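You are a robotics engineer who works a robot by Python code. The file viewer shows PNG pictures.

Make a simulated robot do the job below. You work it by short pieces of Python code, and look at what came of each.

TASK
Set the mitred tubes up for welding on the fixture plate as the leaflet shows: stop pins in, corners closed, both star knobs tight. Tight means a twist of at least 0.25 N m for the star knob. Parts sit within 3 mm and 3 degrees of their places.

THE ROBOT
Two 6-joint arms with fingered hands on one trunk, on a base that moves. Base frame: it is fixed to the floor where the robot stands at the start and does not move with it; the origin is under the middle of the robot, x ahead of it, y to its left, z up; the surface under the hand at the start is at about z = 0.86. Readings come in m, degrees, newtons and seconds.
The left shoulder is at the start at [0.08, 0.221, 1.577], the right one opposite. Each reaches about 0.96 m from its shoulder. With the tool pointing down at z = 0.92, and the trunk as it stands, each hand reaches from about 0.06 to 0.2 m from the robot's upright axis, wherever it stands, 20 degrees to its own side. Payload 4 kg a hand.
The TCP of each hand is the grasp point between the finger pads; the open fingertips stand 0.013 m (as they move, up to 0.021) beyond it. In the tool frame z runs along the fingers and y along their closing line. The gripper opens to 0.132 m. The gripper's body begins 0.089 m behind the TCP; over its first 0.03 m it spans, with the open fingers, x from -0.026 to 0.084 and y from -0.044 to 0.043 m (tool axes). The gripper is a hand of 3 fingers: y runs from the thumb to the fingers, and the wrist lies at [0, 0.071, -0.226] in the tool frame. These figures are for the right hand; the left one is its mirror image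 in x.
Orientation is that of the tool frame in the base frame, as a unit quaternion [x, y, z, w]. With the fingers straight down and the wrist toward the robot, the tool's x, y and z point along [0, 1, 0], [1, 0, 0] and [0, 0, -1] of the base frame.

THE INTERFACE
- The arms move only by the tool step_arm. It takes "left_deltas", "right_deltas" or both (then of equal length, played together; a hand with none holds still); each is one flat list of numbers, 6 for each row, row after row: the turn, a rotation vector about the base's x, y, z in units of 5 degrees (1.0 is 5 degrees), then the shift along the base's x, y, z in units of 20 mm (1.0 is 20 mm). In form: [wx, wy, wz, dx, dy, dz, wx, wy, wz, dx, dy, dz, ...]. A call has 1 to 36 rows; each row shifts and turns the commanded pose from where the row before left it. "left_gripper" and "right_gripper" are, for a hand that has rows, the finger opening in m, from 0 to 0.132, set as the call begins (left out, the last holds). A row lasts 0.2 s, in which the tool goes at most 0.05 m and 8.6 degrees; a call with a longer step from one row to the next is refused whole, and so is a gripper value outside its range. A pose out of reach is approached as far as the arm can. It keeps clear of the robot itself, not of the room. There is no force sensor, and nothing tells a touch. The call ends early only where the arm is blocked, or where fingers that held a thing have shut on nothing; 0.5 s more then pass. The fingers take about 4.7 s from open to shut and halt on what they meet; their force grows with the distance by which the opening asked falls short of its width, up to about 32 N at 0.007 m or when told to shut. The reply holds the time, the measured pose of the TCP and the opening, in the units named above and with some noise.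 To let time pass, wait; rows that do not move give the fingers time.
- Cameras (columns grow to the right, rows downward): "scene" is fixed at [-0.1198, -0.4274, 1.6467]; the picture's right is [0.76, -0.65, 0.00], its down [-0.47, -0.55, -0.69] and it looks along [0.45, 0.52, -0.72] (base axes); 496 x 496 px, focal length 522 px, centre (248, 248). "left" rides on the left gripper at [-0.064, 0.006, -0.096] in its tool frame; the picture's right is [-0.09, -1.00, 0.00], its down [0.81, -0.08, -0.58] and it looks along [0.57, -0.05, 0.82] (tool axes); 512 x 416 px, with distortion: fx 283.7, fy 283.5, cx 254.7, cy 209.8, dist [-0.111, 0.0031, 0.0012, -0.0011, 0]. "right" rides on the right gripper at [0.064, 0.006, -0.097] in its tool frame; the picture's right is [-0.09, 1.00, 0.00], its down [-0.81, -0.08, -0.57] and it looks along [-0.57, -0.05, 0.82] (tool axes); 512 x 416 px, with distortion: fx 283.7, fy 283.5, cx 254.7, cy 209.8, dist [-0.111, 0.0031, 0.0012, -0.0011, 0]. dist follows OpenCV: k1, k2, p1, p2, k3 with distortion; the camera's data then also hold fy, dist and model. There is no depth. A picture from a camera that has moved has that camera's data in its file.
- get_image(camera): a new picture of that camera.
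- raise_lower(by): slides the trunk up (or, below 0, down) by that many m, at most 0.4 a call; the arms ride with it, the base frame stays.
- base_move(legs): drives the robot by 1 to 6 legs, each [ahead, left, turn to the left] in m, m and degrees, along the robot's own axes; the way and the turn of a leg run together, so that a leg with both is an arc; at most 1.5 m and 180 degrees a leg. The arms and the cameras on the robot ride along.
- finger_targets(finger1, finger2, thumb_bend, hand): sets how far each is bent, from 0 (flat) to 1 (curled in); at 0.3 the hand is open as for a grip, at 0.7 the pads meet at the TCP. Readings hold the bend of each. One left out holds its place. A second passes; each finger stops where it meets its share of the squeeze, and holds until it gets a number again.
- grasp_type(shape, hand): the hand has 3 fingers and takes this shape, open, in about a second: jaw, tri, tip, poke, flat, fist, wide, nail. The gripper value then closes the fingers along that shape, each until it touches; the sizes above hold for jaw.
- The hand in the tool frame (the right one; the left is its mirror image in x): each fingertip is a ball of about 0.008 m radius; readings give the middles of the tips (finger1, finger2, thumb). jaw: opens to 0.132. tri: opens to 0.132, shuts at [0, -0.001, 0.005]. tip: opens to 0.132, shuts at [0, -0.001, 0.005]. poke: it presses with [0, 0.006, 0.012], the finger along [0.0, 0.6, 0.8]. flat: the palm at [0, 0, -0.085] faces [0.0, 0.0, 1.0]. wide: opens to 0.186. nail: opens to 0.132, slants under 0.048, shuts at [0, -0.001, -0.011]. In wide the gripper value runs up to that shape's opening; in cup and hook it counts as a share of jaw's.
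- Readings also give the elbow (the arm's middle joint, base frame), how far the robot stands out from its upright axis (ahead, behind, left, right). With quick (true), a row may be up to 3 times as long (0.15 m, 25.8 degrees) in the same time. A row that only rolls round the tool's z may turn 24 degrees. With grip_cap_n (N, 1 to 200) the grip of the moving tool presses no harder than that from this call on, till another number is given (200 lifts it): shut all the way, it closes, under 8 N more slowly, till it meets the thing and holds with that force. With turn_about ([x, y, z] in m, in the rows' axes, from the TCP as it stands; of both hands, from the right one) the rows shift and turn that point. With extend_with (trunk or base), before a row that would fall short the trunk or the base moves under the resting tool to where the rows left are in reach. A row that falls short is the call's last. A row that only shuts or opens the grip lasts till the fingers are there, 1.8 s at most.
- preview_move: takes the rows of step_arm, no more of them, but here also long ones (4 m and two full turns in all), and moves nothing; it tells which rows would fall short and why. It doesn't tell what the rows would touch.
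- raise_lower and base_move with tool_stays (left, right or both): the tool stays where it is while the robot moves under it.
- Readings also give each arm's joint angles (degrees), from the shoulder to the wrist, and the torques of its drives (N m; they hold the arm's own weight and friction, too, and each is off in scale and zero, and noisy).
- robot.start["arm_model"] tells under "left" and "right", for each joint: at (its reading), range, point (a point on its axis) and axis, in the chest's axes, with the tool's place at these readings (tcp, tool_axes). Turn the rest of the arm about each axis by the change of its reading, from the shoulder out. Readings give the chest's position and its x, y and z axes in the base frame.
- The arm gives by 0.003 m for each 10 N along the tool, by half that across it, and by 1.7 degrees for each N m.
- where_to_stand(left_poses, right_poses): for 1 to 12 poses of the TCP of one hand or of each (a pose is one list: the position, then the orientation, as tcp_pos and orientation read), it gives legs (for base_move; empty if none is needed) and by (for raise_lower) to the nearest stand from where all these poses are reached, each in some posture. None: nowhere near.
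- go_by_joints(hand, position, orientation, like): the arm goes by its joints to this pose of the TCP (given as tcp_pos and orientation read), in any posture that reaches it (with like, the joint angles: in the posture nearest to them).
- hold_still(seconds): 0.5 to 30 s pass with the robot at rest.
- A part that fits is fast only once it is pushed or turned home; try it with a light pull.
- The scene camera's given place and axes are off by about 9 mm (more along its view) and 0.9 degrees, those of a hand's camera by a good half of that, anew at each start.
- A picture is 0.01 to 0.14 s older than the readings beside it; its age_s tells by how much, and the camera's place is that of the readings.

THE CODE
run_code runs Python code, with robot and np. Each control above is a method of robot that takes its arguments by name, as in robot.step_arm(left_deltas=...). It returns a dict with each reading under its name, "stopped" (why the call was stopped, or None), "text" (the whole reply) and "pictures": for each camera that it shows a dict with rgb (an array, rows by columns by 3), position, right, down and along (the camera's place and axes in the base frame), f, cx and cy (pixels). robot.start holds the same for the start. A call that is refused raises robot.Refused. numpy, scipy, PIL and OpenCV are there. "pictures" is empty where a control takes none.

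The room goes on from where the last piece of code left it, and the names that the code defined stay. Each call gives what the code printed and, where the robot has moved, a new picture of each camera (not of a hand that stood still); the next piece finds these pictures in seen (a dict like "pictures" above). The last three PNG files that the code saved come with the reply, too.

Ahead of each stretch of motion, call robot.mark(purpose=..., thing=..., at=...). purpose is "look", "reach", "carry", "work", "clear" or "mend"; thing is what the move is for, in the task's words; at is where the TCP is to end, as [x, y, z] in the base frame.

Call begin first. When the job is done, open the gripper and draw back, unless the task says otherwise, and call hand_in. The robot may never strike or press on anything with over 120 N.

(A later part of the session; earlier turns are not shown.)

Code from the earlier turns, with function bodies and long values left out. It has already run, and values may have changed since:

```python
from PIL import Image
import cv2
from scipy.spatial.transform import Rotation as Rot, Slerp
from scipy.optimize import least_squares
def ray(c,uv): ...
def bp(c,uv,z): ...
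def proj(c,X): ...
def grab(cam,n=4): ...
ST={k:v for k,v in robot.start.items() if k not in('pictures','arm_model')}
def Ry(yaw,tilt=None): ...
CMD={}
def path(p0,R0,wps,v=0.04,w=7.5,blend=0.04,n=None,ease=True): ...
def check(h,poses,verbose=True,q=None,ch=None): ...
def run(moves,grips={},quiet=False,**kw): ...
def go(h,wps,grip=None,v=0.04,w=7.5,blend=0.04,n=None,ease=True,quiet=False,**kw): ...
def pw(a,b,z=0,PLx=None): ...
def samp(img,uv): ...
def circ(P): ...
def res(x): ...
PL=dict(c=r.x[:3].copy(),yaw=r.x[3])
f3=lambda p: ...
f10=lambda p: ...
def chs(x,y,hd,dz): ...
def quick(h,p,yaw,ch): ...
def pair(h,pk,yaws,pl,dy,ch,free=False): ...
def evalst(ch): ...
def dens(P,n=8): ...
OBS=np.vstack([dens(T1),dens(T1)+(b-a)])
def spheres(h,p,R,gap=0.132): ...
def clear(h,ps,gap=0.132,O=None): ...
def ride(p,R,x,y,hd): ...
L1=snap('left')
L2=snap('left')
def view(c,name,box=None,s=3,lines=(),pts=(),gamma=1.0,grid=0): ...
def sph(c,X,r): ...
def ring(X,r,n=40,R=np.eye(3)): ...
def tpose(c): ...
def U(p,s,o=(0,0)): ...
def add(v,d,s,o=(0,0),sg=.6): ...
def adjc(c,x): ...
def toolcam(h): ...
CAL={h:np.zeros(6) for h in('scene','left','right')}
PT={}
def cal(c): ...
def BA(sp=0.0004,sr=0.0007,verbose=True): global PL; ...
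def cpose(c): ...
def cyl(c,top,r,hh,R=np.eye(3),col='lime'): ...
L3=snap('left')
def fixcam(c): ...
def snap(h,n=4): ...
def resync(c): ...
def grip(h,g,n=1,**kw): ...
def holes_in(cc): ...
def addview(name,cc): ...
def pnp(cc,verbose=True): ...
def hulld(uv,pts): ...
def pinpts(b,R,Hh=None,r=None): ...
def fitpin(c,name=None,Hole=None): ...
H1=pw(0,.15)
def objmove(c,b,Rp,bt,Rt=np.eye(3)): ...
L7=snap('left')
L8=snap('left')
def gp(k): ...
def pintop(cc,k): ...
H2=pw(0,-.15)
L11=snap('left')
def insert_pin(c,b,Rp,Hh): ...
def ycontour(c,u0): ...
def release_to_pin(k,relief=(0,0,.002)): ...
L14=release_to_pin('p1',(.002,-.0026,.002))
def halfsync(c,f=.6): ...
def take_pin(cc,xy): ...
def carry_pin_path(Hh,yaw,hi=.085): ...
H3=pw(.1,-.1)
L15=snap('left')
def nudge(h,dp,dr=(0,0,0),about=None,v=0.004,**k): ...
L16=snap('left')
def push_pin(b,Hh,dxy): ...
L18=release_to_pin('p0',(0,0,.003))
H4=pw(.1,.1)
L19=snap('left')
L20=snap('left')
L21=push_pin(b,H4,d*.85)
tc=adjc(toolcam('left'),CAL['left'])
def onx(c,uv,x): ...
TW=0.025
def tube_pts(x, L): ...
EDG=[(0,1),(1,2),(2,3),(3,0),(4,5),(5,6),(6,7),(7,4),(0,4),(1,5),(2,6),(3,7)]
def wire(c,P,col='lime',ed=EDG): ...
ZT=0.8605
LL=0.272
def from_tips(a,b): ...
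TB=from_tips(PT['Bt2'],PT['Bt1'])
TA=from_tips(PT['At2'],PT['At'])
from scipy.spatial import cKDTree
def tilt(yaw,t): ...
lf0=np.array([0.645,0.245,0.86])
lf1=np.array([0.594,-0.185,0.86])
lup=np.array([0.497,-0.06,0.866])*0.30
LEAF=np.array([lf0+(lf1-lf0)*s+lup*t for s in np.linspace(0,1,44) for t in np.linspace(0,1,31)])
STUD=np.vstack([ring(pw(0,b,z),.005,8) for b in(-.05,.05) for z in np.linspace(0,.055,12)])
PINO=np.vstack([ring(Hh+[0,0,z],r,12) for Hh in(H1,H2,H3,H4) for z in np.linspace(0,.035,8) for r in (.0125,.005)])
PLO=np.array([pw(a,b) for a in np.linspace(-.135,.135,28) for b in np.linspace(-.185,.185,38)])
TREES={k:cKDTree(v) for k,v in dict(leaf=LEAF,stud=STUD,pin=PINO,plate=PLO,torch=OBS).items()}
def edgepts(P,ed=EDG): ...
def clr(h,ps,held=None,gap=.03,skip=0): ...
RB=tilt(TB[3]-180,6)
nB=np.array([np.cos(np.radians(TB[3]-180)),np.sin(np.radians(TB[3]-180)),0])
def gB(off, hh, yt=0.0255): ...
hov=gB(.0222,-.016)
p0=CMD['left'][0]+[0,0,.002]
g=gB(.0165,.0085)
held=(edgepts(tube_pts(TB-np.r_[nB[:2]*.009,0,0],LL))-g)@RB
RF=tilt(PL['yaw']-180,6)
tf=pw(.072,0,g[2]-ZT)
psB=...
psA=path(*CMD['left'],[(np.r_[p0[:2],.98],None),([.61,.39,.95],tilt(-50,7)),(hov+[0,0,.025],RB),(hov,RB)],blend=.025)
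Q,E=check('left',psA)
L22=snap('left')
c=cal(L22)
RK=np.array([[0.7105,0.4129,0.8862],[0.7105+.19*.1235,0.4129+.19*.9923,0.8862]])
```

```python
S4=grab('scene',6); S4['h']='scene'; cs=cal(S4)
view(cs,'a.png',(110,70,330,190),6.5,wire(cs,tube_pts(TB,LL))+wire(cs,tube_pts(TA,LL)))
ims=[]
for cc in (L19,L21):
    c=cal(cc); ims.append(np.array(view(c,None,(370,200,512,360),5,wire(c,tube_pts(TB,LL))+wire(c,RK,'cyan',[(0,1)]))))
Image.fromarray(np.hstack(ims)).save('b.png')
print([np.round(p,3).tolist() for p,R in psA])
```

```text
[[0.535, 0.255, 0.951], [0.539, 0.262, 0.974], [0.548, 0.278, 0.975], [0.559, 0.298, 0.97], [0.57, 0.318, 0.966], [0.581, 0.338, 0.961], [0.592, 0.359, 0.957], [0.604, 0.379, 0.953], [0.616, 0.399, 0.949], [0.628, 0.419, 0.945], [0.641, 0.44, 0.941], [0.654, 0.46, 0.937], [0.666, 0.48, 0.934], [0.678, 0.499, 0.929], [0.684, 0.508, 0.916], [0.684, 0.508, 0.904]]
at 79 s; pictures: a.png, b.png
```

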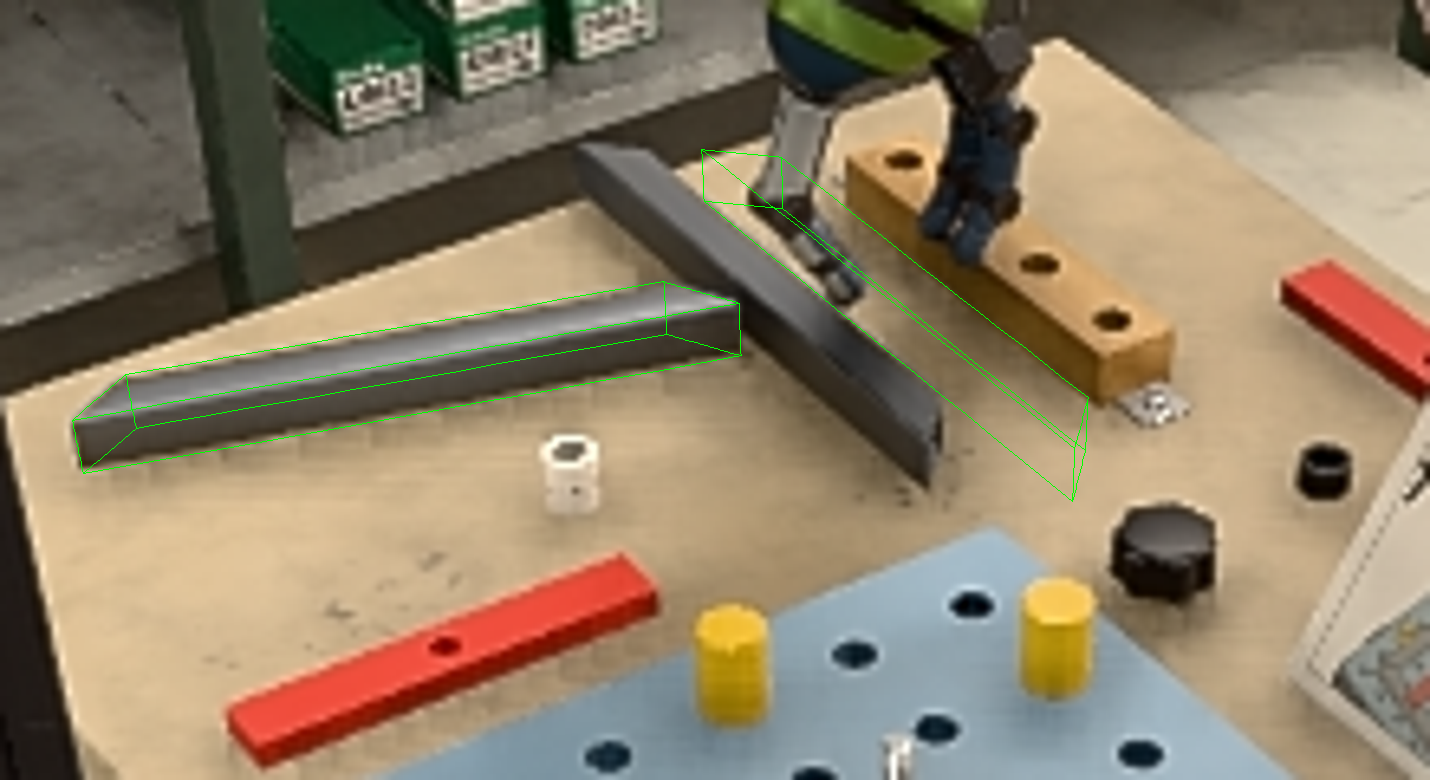

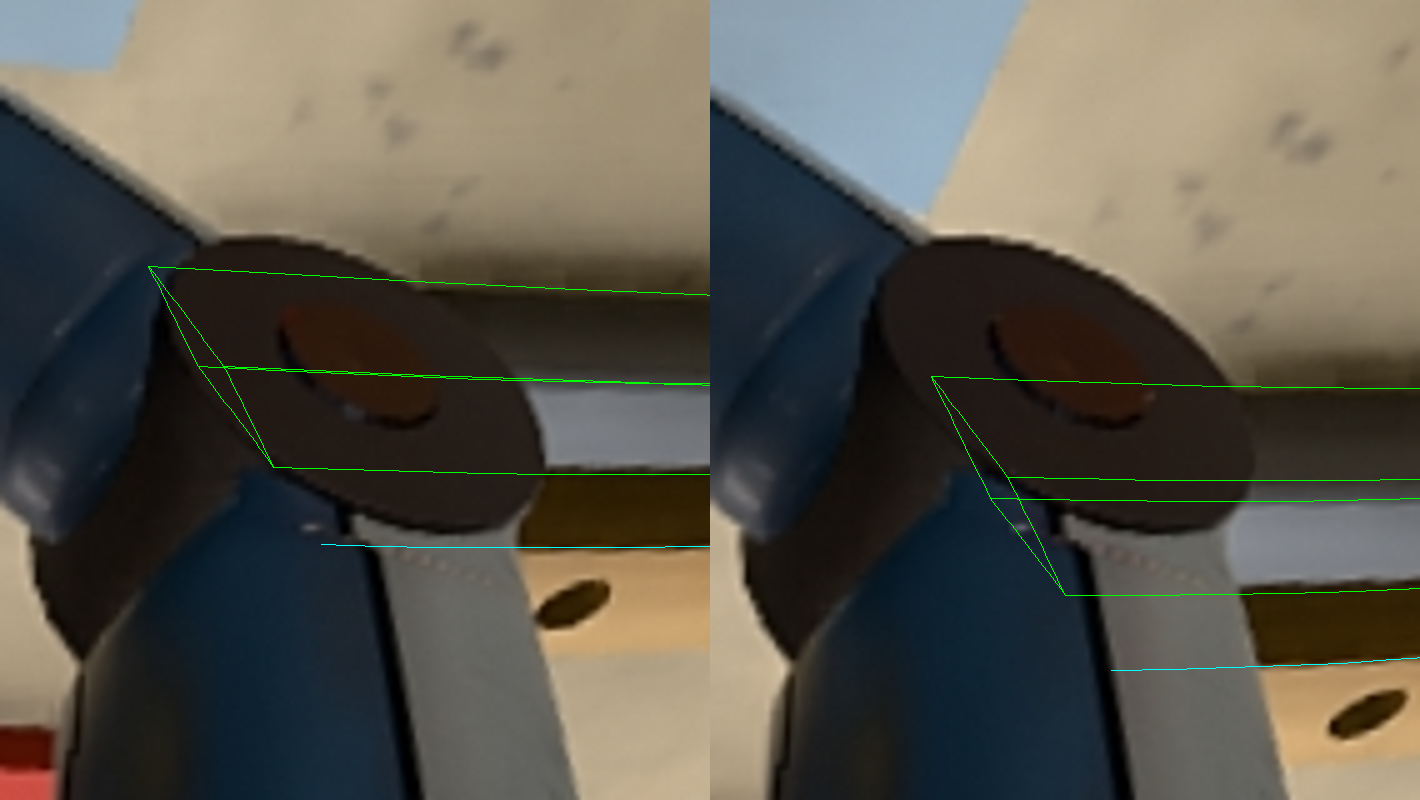

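```python
FACES=[(0,1,2,3),(7,6,5,4),(0,4,5,1),(1,5,6,2),(2,6,7,3),(3,7,4,0)]
def sil_edges(c,P):
    C=P.mean(0); vis=[]
    for f in FACES:
        n=np.cross(P[f[1]]-P[f[0]],P[f[2]]-P[f[1]]); n*=np.sign(n@(P[list(f)].mean(0)-C)); vis.append(n@(c['position']-P[f[0]])>0)
    return [e for e in EDG if sum(v for f,v in zip(FACES,vis) if e[0] in f and e[1] in f)==1]
def fmask(cc):
    if cc['h']=='scene': return np.zeros(cc['rgb'].shape[:2],np.uint8)
    h=cc['h']; t=adjc(toolcam(h),CAL[h]); m=np.zeros((416,512),np.uint8)
    for k,tp in enumerate(np.array(cc['st'][h+'_fingertips'])):
        y=abs(tp[1])
        ch=[tp,[tp[0],.019+.83*y,-.014],[tp[0],.031+.63*y,-.046],[tp[0],.03,-.09]] if k<2 else [tp,[0,-.0145-.83*y,-.0155],[0,-.037-.58*y,-.047],[0,-.03,-.09]]
        for X,r in zip(dens(ch,10),np.repeat([.0095,.0125,.014],10)):
            u=sph(t,X,r)
            if u.min()>-900: cv2.fillConvexPoly(m,cv2.convexHull(u.astype(np.int32)),1)
    return m
def edgefit(cams,model,x0,sig,iters=(8,5,3,2),skip=None,verbose=True,inset=.0004):
    x=np.array(x0,float); sig=np.array(sig,float); x0=x.copy(); MS=[fmask(c) for c in cams]
    IM=[cv2.GaussianBlur(c['rgb'].astype('f4'),(0,0),.6) for c in cams]
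    for W in iters:
        P=model(x); M=[]
        for c,mk,im in zip(cams,MS,IM):
            A=[];B=[];T=[];Uo=[];N=[]; Wc=W if c['h']!='scene' else max(1.5,W/3)
            for a,b in sil_edges(c,P):
                n=max(6,int(np.linalg.norm(P[a]-P[b])/.003))
                for t in (np.arange(n)+.5)/n*.9+.05:
                    X=P[a]+(P[b]-P[a])*t
                    if skip and skip(c,X): continue
                    u,u2=proj(c,[X,X+(P[b]-P[a])*.01])
                    if not(3<u[0]<im.shape[1]-4 and 3<u[1]<im.shape[0]-4) or mk[int(u[1]),int(u[0])]: continue
                    d=u2-u; d/=np.linalg.norm(d); nn=np.array([-d[1],d[0]]); ss=np.arange(-Wc-1,Wc+1.01,.25)
                    col=samp(im,u+np.outer(ss,nn)); gr=np.linalg.norm(col[4:]-col[:-4],axis=1); k=gr.argmax()
                    if gr[k]<10 or k<2 or k>len(gr)-3: continue
                    w=gr[k-2:k+3]-gr[k-2:k+3].min()*.9; s=(ss[2:-2][k-2:k+3]*w).sum()/w.sum()
                    A.append(a);B.append(b);T.append(t);Uo.append(u+s*nn);N.append(nn)
            if A: M.append((c,np.array(A),np.array(B),np.array(T)[:,None],np.array(Uo),np.array(N)))
        def res(z):
            P=model(x0+z*sig); return np.concatenate([((proj(c,P[A]*(1-T)+P[B]*T)-Uo)*N).sum(1)/.6 for c,A,B,T,Uo,N in M])
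        rob=lambda r:np.sign(r)*np.sqrt(np.log1p((r/fs)**2))*fs
        fs=max(1,W/2); s=least_squares(lambda z:np.r_[rob(res(z))*.5,z],(x-x0)/sig); x=x0+s.x*sig
    if verbose: print('fit',x,'n',[len(m[1]) for m in M],'med px %.2f'%(np.median(np.abs(res(s.x)))*.6))
    return x
def tubev(L):  # visible outline: edges are rounded a little
    def f(x):
        P=tube_pts(x,L); k=.0004/TW; Q=P.copy()
        for a,b in ((0,3),(1,2),(4,7),(5,6),(0,4),(1,5),(2,6),(3,7)): Q[a]+=k*(P[b]-P[a]); Q[b]+=k*(P[a]-P[b])
        return Q
    return f
x=edgefit([cal(L1),cal(L2),cal(L3),cal(L14),cal(L18)],lambda x:tubev(x[4])(x[:4]),np.r_[TB,LL],[.003,.003,.002,1,.003])
a=bp(cs,U((577,143),6.5,(110,70)),ZT+TW); b=bp(cs,U((928,490),6.5,(110,70)),ZT); TB2=from_tips(a,b); print(TB2)
c=cal(L22); TB2=edgefit([c,cs],tubev(LL),TB2,[.005,.005,.0005,2])
view(c,'a.png',None,2.5,wire(c,tube_pts(TB2,LL))+wire(c,tube_pts(TA,LL)))
print(tube_pts(TA,LL)[:4])
```

```text
fit [  0.6863   0.5085   0.8607 173.208    0.2749] n [191, 150, 137, 64, 38] med px 0.55
[  0.6501   0.5493   0.8605 173.119 ]
fit [  0.6486   0.5508   0.8606 172.7109] n [85, 173] med px 0.26
[[0.3762 0.6468 0.8855]
 [0.6261 0.5396 0.8855]
 [0.613  0.5724 0.8855]
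 [0.409  0.66   0.8855]]
at 79 s; pictures: a.png
```

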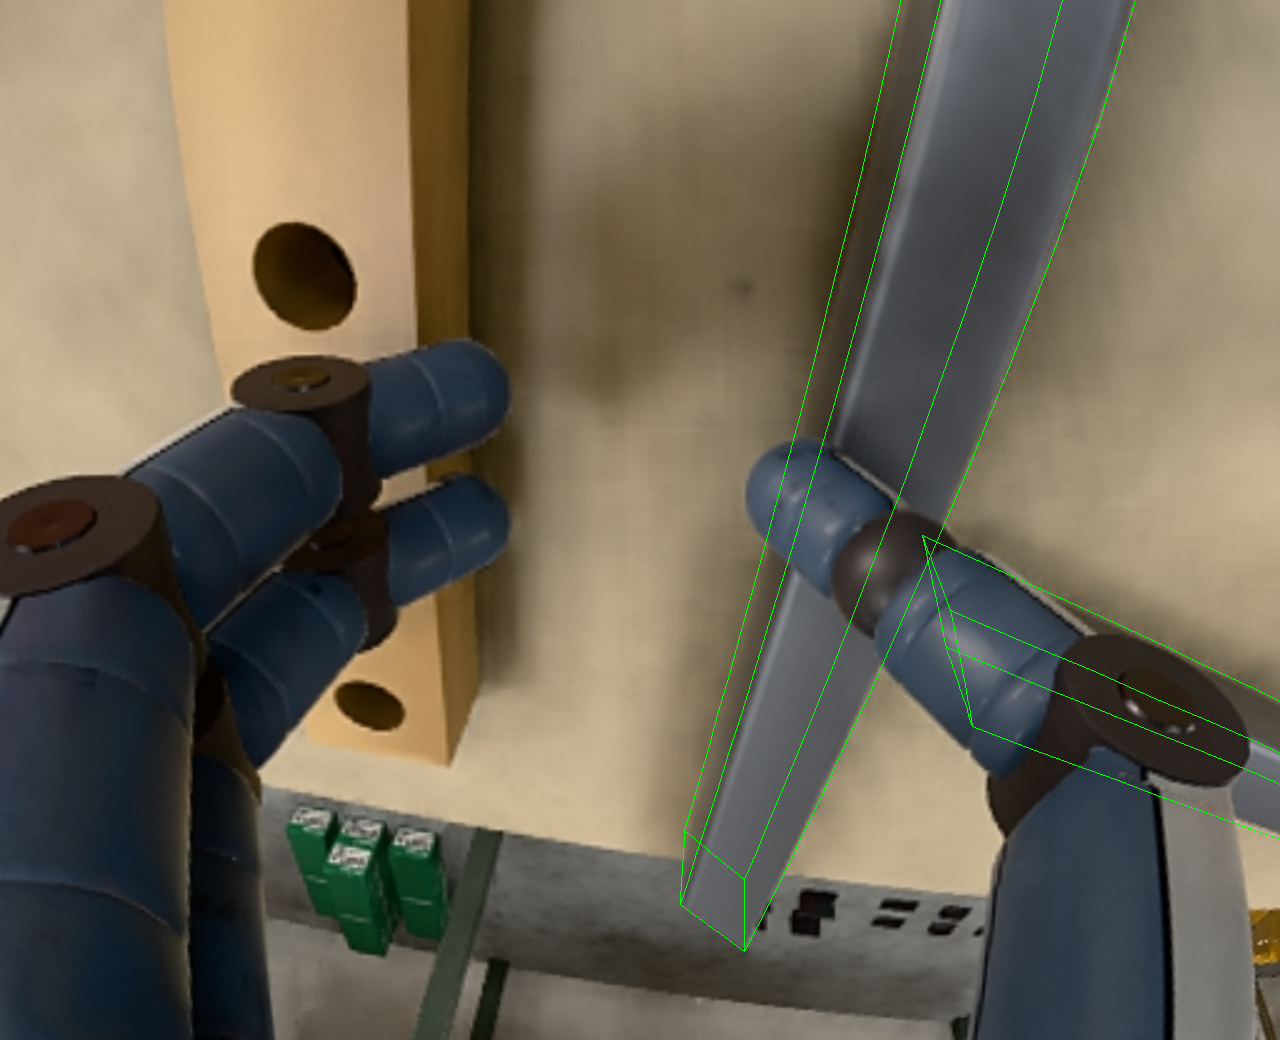

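```python
def az(a): return np.array([np.cos(np.radians(a)),np.sin(np.radians(a)),0])
halfsync(L22,.7)
yB=TB2[3]-180; RB=tilt(yB,4.5)
g=np.r_[TB2[:2],ZT+TW-.0115]+az(yB+90)*.024+az(yB)*.0015-RB@[0,0,.0045]
ps=path(*CMD['left'],[(CMD['left'][0]+[-.003,.008,.013],None),(g+[0,-.004,.035],RB),(g+[0,0,.023],RB)],v=.022,blend=.012); Q,E=check('left',ps+[(g,RB)]); assert E.max()<1e-3
robot.mark(purpose='reach',thing='long mitred tube',at=list(g))
run({'left':ps})
L23=snap('left'); c=cal(L23)
def scene():
    s=grab('scene',5); s['h']='scene'; return cal(s)
cs=scene(); TB3=edgefit([c,cs],tubev(LL),TB2,[.005,.005,.0005,2])
view(c,'a.png',None,2.5,wire(c,tube_pts(TB2,LL))+wire(c,tube_pts(TA,LL)))
```

```text
left n 7 maxerr 0.0001 min [  29.   21.    0.   47.  -21. -110.  -36.] max [  36.   24.    0.   60.  -16. -101.  -29.] end [  36.   24.    0.   47.  -20. -101.  -34.]
left t 81.2 p [0.6535 0.5748 0.9022] yaw -7.1 z [ 0.083  -0.0094 -0.9965] dp(mm) [0.7 0.3 0.7] dR [ 0.  -0.3  0.1] gap 0.0359 bend [0.59, 0.59, 0.59] 
   q [36.4, 21.4, 0.0, 56.7, -20.3, -106.8, -36.4] tq [0.12, 14.27, 0.04, 5.31, -0.33, -0.38, -0.11] stopped None
fit [  0.6478   0.5497   0.8608 172.5405] n [84, 187] med px 0.37
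at 81 s; pictures: scene, left, a.png
```

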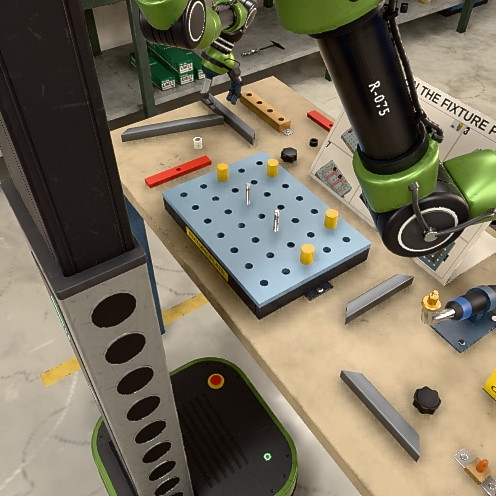

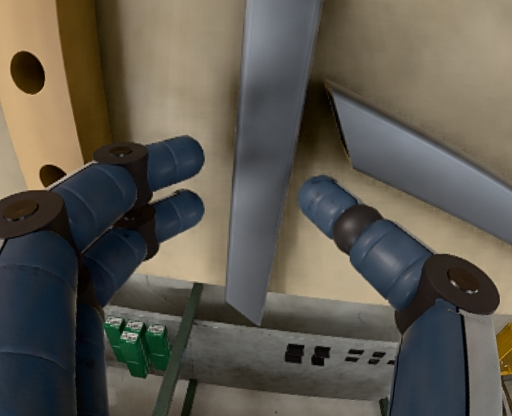

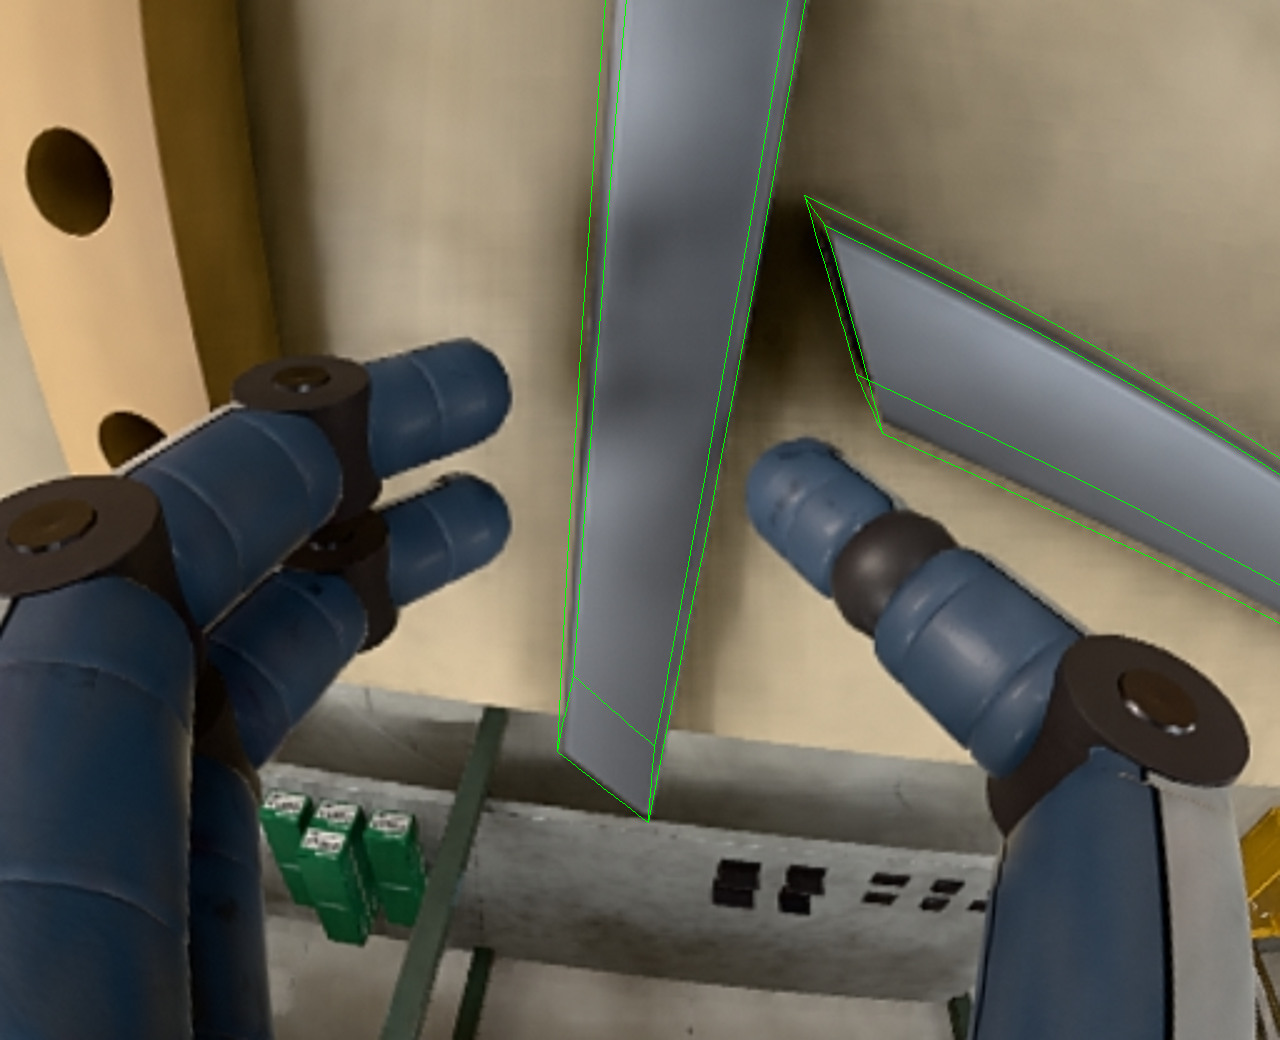

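```python
g=g-[.001,0,0]
go('left',[(g,RB)],v=.011); grip('left',0.0); assert .02<ST['left_finger_gap']<.028
L24=snap('left')
RF=tilt(PL['yaw']-180,4.5); tf=pw(.074,-.024,g[2]-ZT)
robot.mark(purpose='carry',thing='long mitred tube',at=list(tf))
ps=path(*CMD['left'],[(g+[0,0,.055],None)],v=.02); Q,E=check('left',ps); assert E.max()<1e-3
run({'left':ps}); print(ST['left_fingertips'])
L25=snap('left'); c=cal(L25); cs=scene()
x=edgefit([c,cs],tubev(LL),np.r_[TB2+[0,0,.055,0],0,0],[.002,.002,.002,2,5,4],iters=(14,8,5,3,2))
view(c,'a.png',None,2.5,wire(c,tube_pts(x,LL))); view(cs,'b.png',(150,50,300,150),8,wire(cs,tube_pts(x,LL)))
```

```text
left t 82.4 p [0.6527 0.5759 0.8796] yaw -7.1 z [ 0.083  -0.0094 -0.9965] dp(mm) [0.9 1.4 1.1] dR [ 0.  -0.3  0.1] gap 0.0359 bend [0.59, 0.59, 0.59] 
   q [36.6, 23.1, 0.0, 49.8, -20.0, -102.0, -34.8] tq [0.95, 14.63, 0.0, 4.68, -0.26, -0.26, -0.11] stopped None
left t 84.0 p [0.6507 0.5757 0.8776] yaw -7.1 z [ 0.083  -0.0094 -0.9965] dp(mm) [-1.1  1.2 -0.9] dR [ 0.  -0.3  0.1] gap 0.022 bend [0.65, 0.64, 0.63] 
   q [36.6, 23.0, 0.0, 49.8, -19.9, -101.8, -34.7] tq [0.63, 15.65, 0.12, 5.9, -0.37, -0.42, -0.18] stopped None
   tips [[-0.0119, 0.0166, 0.0052], [0.0127, 0.0168, 0.0055], [-0.0001, -0.0177, 0.0028]]
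left n 5 maxerr 0.0001 min [  36.   20.    0.   50.  -21. -112.  -39.] max [  36.   23.    0.   63.  -20. -103.  -35.] end [  36.   20.    0.   63.  -21. -112.  -39.]
left t 85.3 p [0.6507 0.5756 0.9352] yaw -7.1 z [ 0.0816 -0.0079 -0.9966] dp(mm) [-1.1  1.1  1.7] dR [ 0.1 -0.2  0.2] gap 0.0219 bend [0.64, 0.65, 0.63] 
   q [36.6, 19.0, 0.0, 65.9, -21.4, -113.0, -39.0] tq [0.02, 15.78, 0.0, 6.85, -0.41, -0.67, -0.31] stopped None
[[-0.0121, 0.0184, 0.0054], [0.0127, 0.0168, 0.0055], [-0.0001, -0.0177, 0.0028]]
fit [  0.6476   0.5507   0.9164 173.065   -3.9679  -1.2119] n [97, 165] med px 0.43
at 85 s; pictures: scene, left, a.png, b.png
```

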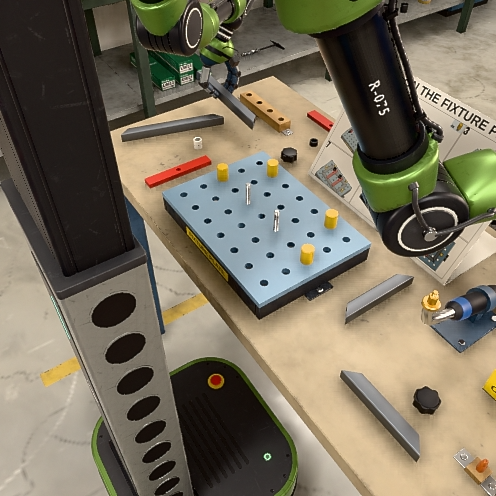

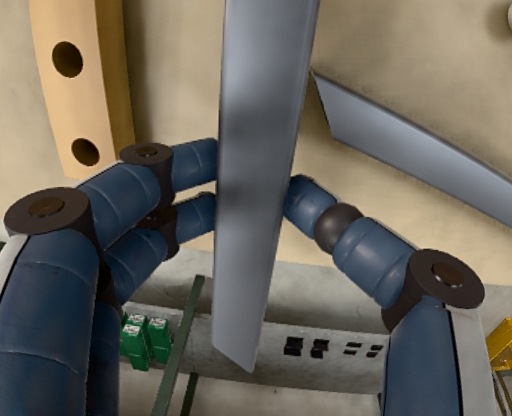

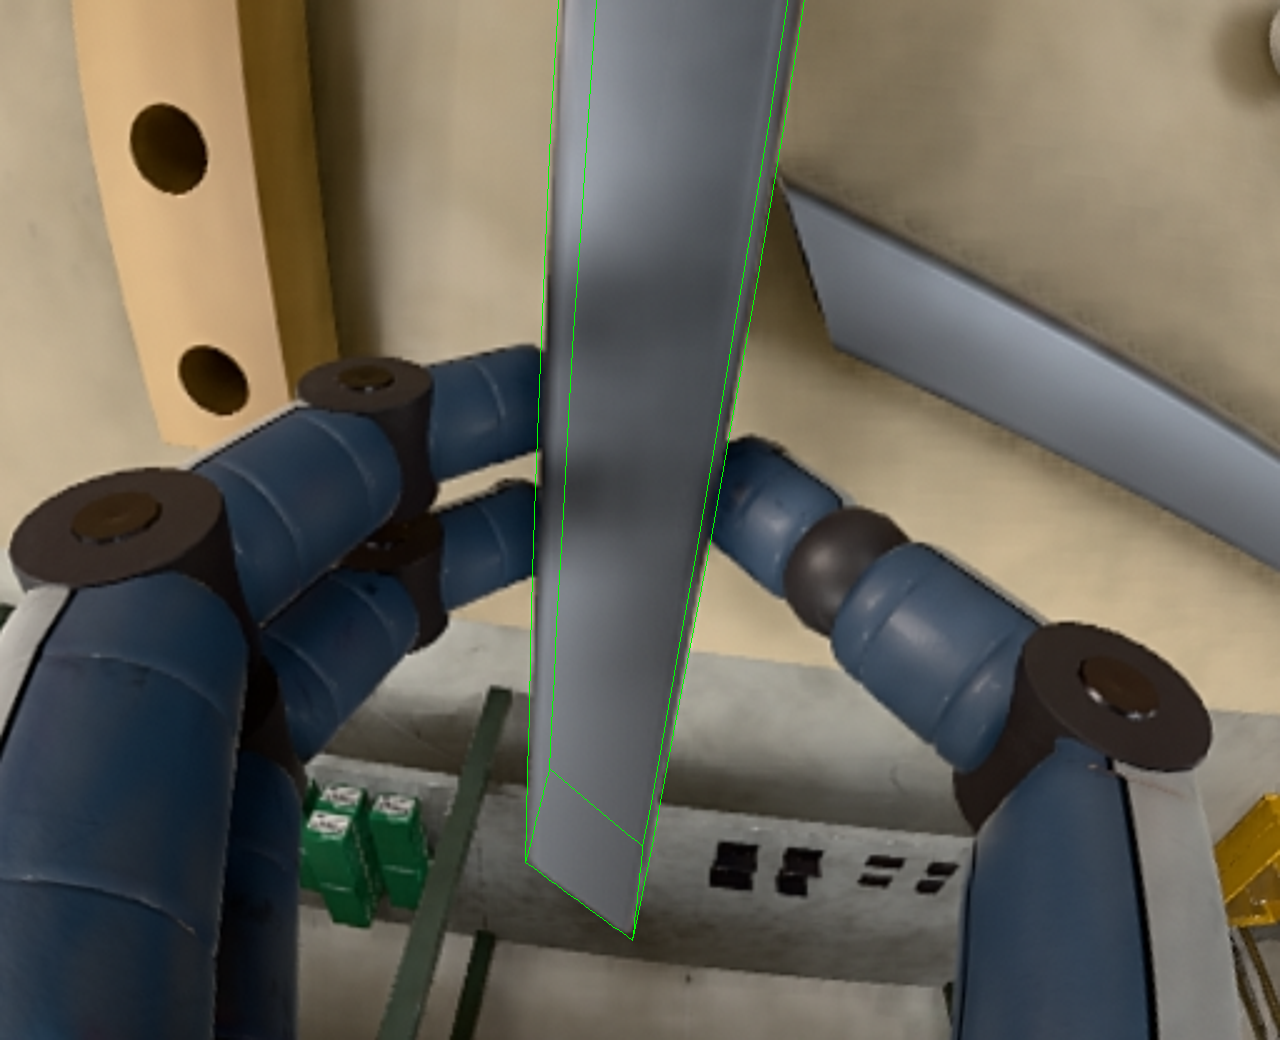

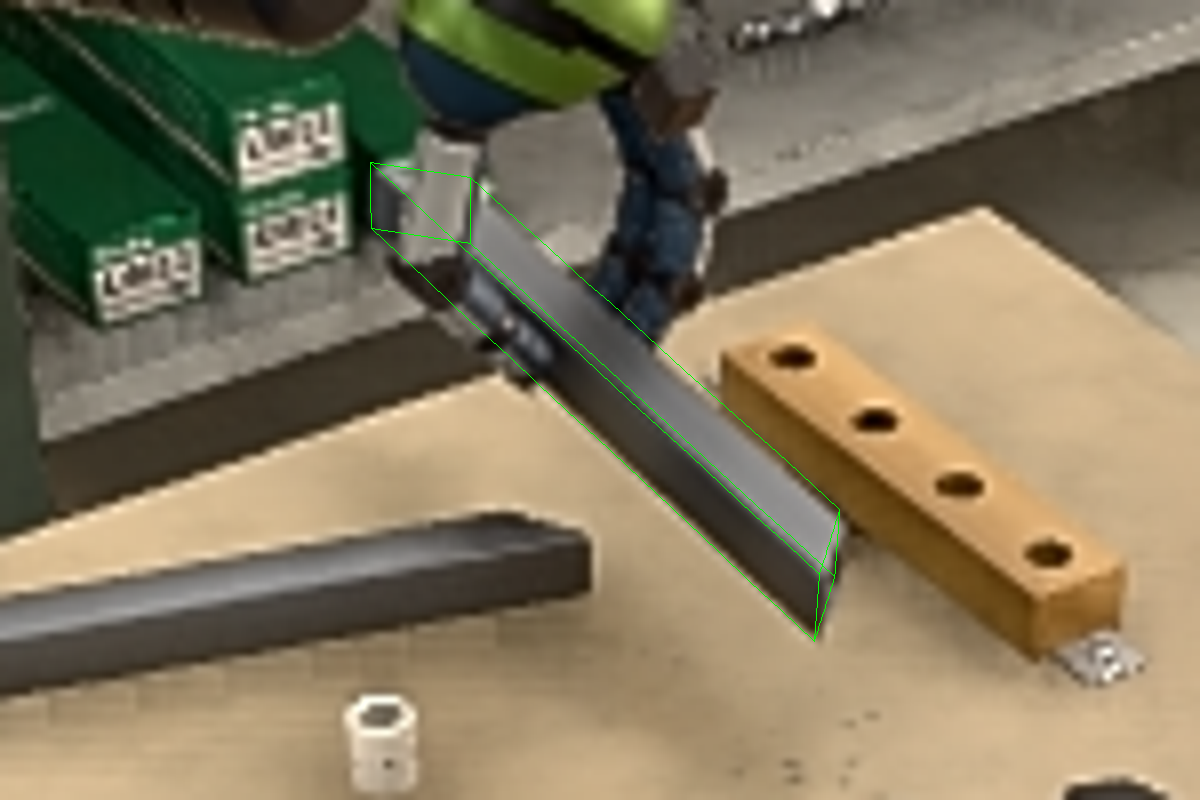

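```python
def tframe(x):
    R=Rot.from_euler('z',x[3],degrees=True).as_matrix()
    if len(x)>4: R=R@Rot.from_rotvec(np.radians([x[4],x[5],0])).as_matrix()
    return np.r_[x[:2],x[2]+TW/2],R
def tparam(p,R):
    a=np.degrees(np.arctan2(R[1,0]-R[0,1],R[0,0]+R[1,1])); rv=np.degrees(Rot.from_matrix(Rot.from_euler('z',-a,degrees=True).as_matrix()@R).as_rotvec())
    return np.r_[p[:2],p[2]-TW/2,a,rv[:2]]
def inhand(tool,x): p,R=tframe(x); return tool[1].T@(p-tool[0]),tool[1].T@R
def toolfor(IH,x): p,R=tframe(x); Rt=R@IH[1].T; return p-Rt@IH[0],Rt
def objfrom(IH,tool): return tparam(tool[0]+tool[1]@IH[0],tool[1]@IH[1])
def onplate(a,b,z,an): return np.r_[pw(a,b,z),PL['yaw']+an]
def toplate(x):
    d=Rot.from_euler('z',-PL['yaw'],degrees=True).apply(x[:3]-PL['c'])*1e3
    return np.round(np.r_[d,(x[3]-PL['yaw']+180)%360-180,x[4:]] if len(x)>3 else d,2)
IH=inhand(c['tool'],x); held=(edgepts(tube_pts(x,LL))-c['tool'][0])@c['tool'][1]
pf,RF=toolfor(IH,onplate(.067,0,.018,0))
def Rz(a,R): return Rot.from_euler('z',a,degrees=True).as_matrix()@R
ps=path(*CMD['left'],[([.63,.54,.95],Rz(150,RF)),([.57,.44,.992],Rz(100,RF)),([.515,.30,1.015],Rz(40,RF)),(np.r_[pf[:2],1.005],RF),(pf,RF)],blend=.03); Q,E=check('left',ps); clr('left',ps,held); assert E.max()<1e-3
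run({'left':ps})
def meas_tube(h,L,names=('a.png','b.png'),box=(170,120,380,300),others=(),sig=(.002,.002,.002,2,4,3),usescene=True,x0=None,iters=(10,6,4,2)):
    cc=snap(h); c=pnp(cc); cs=scene()
    x=edgefit([c,cs] if usescene else [c],tubev(L),objfrom(IH,c['tool']) if x0 is None else x0,sig,iters=iters); print('on plate',toplate(x))
    ex=lambda c:sum([wire(c,tube_pts(o,l),'cyan',EDG[:4]) for o,l in others],[])
    P=tube_pts(x,L)
    view(c,names[0],None,2.5,wire(c,P,ed=set(sil_edges(c,P)+EDG[:4]))+ex(c)); view(cs,names[1],box,6,wire(cs,P,ed=sil_edges(cs,P))); return c,cs,x
c,cs,x=meas_tube('left',LL)
```

```text
left n 28 maxerr 0.0 min [ -42.  -23.    0.   65.  -35. -112. -137.] max [ 36.  19.   0. 124. -23. -69. -42.] end [ -42.  -17.    0.  108.  -27.  -69. -134.]
{'leaf': 'hand 129@27 part 93@16', 'stud': 'hand 10@27 part 49@24', 'pin': 'hand 46@21 part 8@26', 'plate': 'hand 10@27 part 18@27', 'torch': 'hand 302@27 part 262@26'}
left t 92.0 p [0.4843 0.1343 0.9459] yaw 173.1 z [-0.1002  0.0712 -0.9924] dp(mm) [-0.5  2.7  0.1] dR [-0.4  0.3  0.1] gap 0.0219 bend [0.65, 0.65, 0.63] 
   q [-41.9, -17.3, 0.0, 108.7, -26.4, -69.1, -133.8] tq [1.04, 4.62, -0.25, 7.45, -0.68, 0.35, -0.3] stopped None
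pnp 3 [-0.2  0.   0.   0.   0.3 -1.9] rms px 0.05
fit [ 0.4878  0.1609  0.9284 -6.9435 -1.0067 -2.5003] n [80, 155] med px 0.39
on plate [66.41  3.94 17.55  0.13 -1.01 -2.5 ]
at 92 s; pictures: scene, left, a.png, b.png
```

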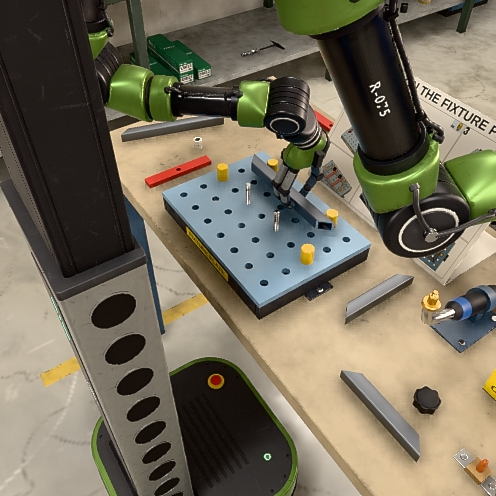

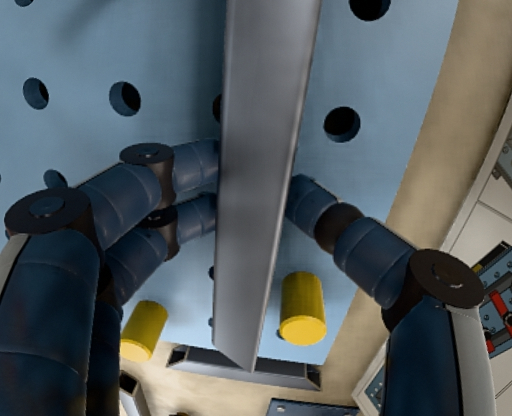

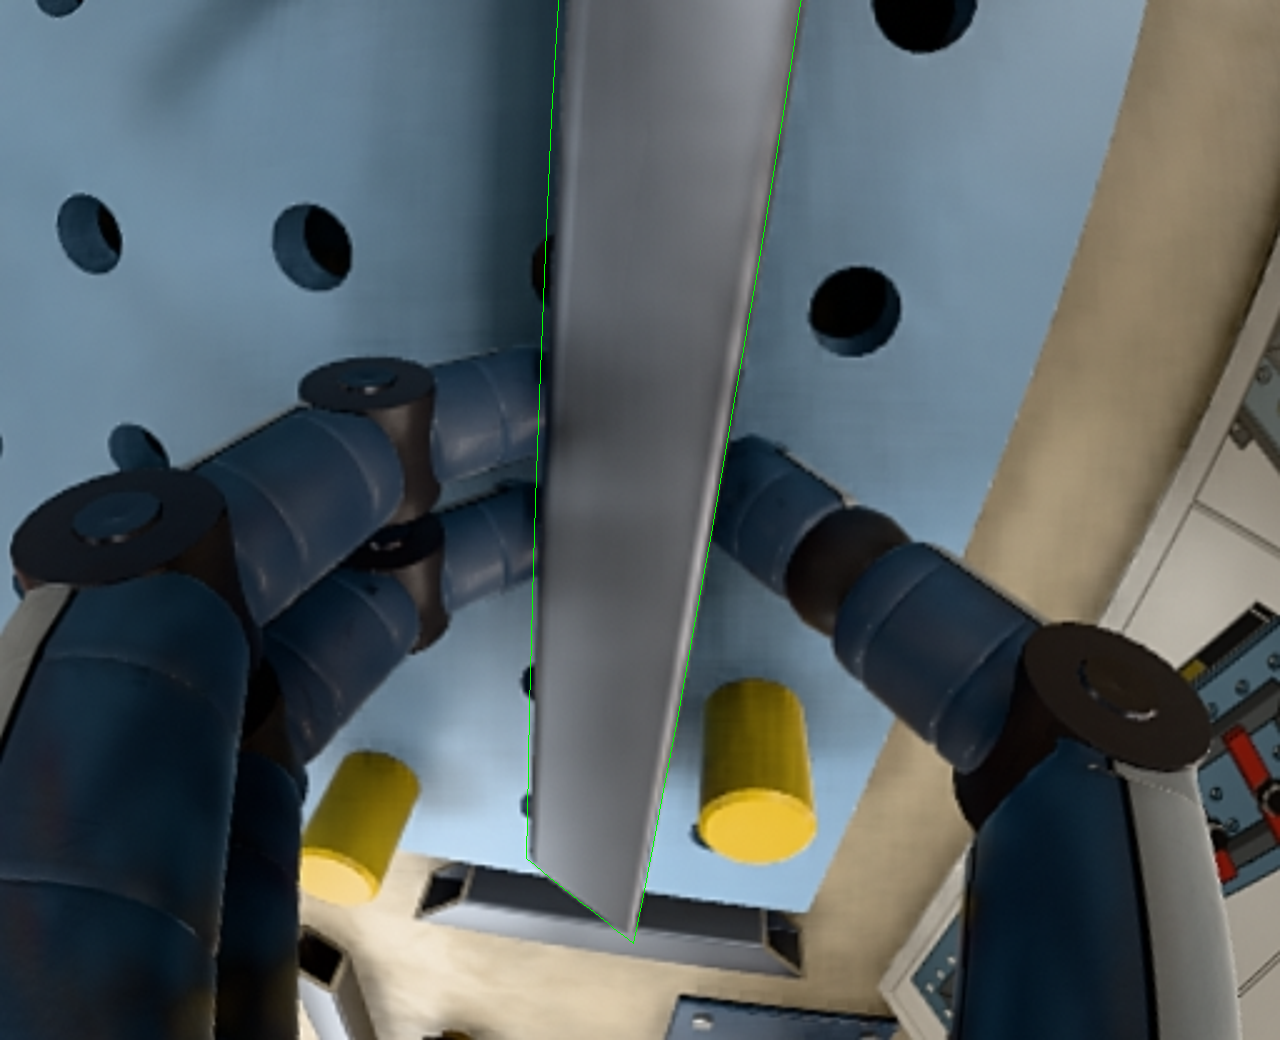

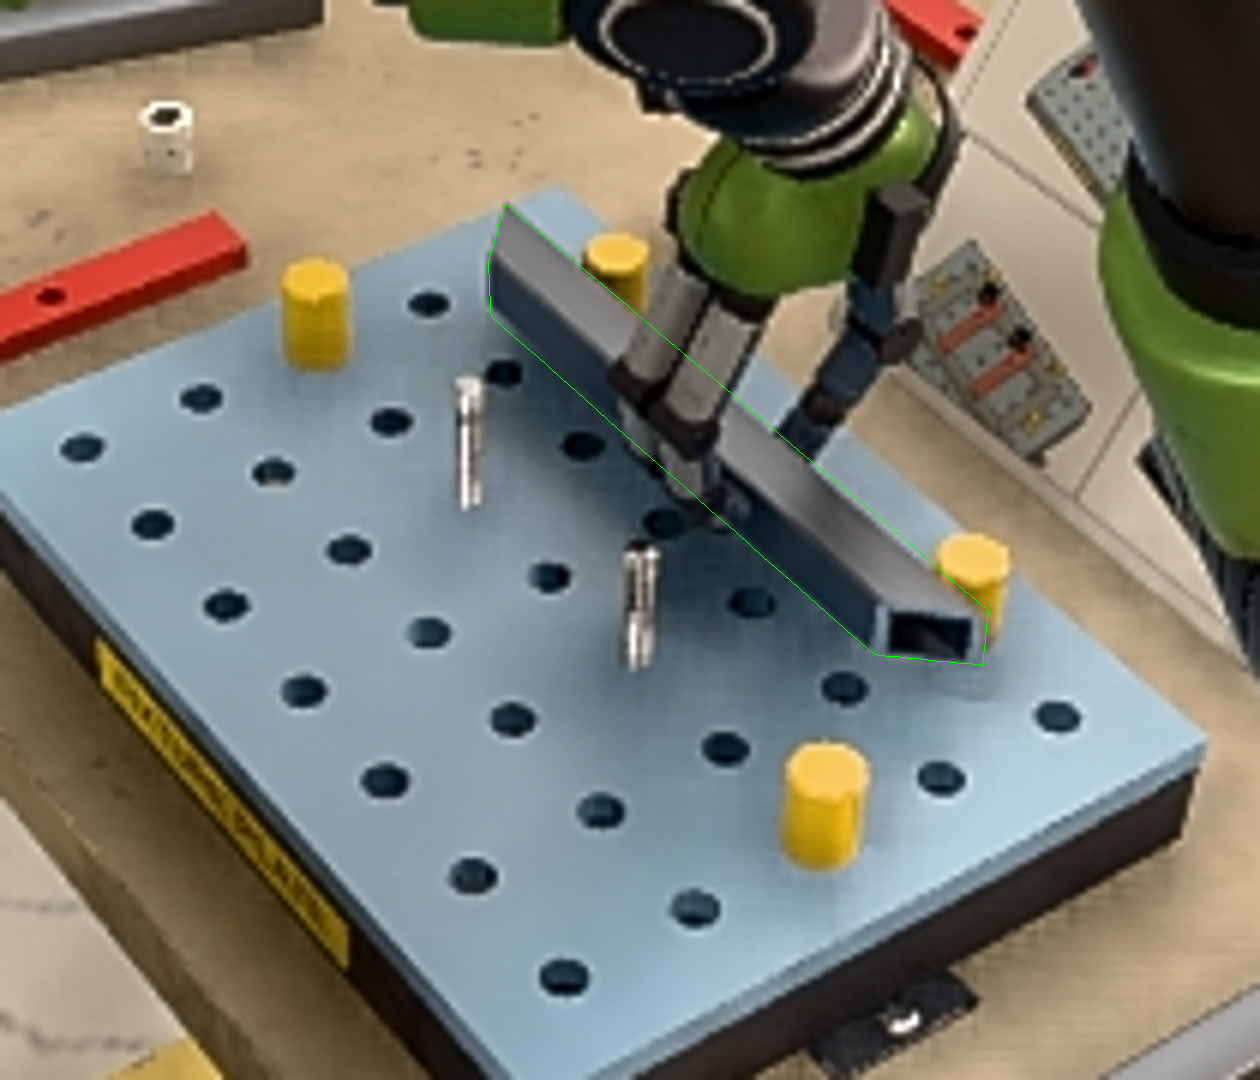

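```python
def pvec(a,b,z): return (pw(a,b,z)-PL['c'])/1e3
def nudgep(h,x,d,dr=(0,0,0),v=.005,**k): return nudge(h,pvec(*d),pvec(*dr)*1e3,tframe(x)[0],v=v,**k)
IH=inhand(c['tool'],x)
nudgep('left',x,(6.8,-3.7,-16),(.4,1.5,-.1),v=.006)
c,cs,x=meas_tube('left',LL)
```

```text
left t 93.2 p [0.4907 0.1283 0.9301] yaw 173.1 z [-0.1213  0.0925 -0.9883] dp(mm) [-0.5  1.3  0.5] dR [0.2 0.1 0. ] gap 0.0219 bend [0.65, 0.65, 0.63] 
   q [-41.3, -15.0, 0.0, 104.3, -25.8, -68.4, -134.1] tq [1.17, 5.57, -0.08, 7.74, -0.69, 0.28, -0.31] stopped None
pnp 1 [-0.6  0.5  0.3  0.4  0.6 -0.3] rms px 0.02
fit [ 0.4935  0.1562  0.9125 -7.0076 -0.5916  0.1626] n [90, 147] med px 0.39
on plate [72.67 -0.07  1.68  0.06 -0.59  0.16]
at 93 s; pictures: scene, left, a.png, b.png
```

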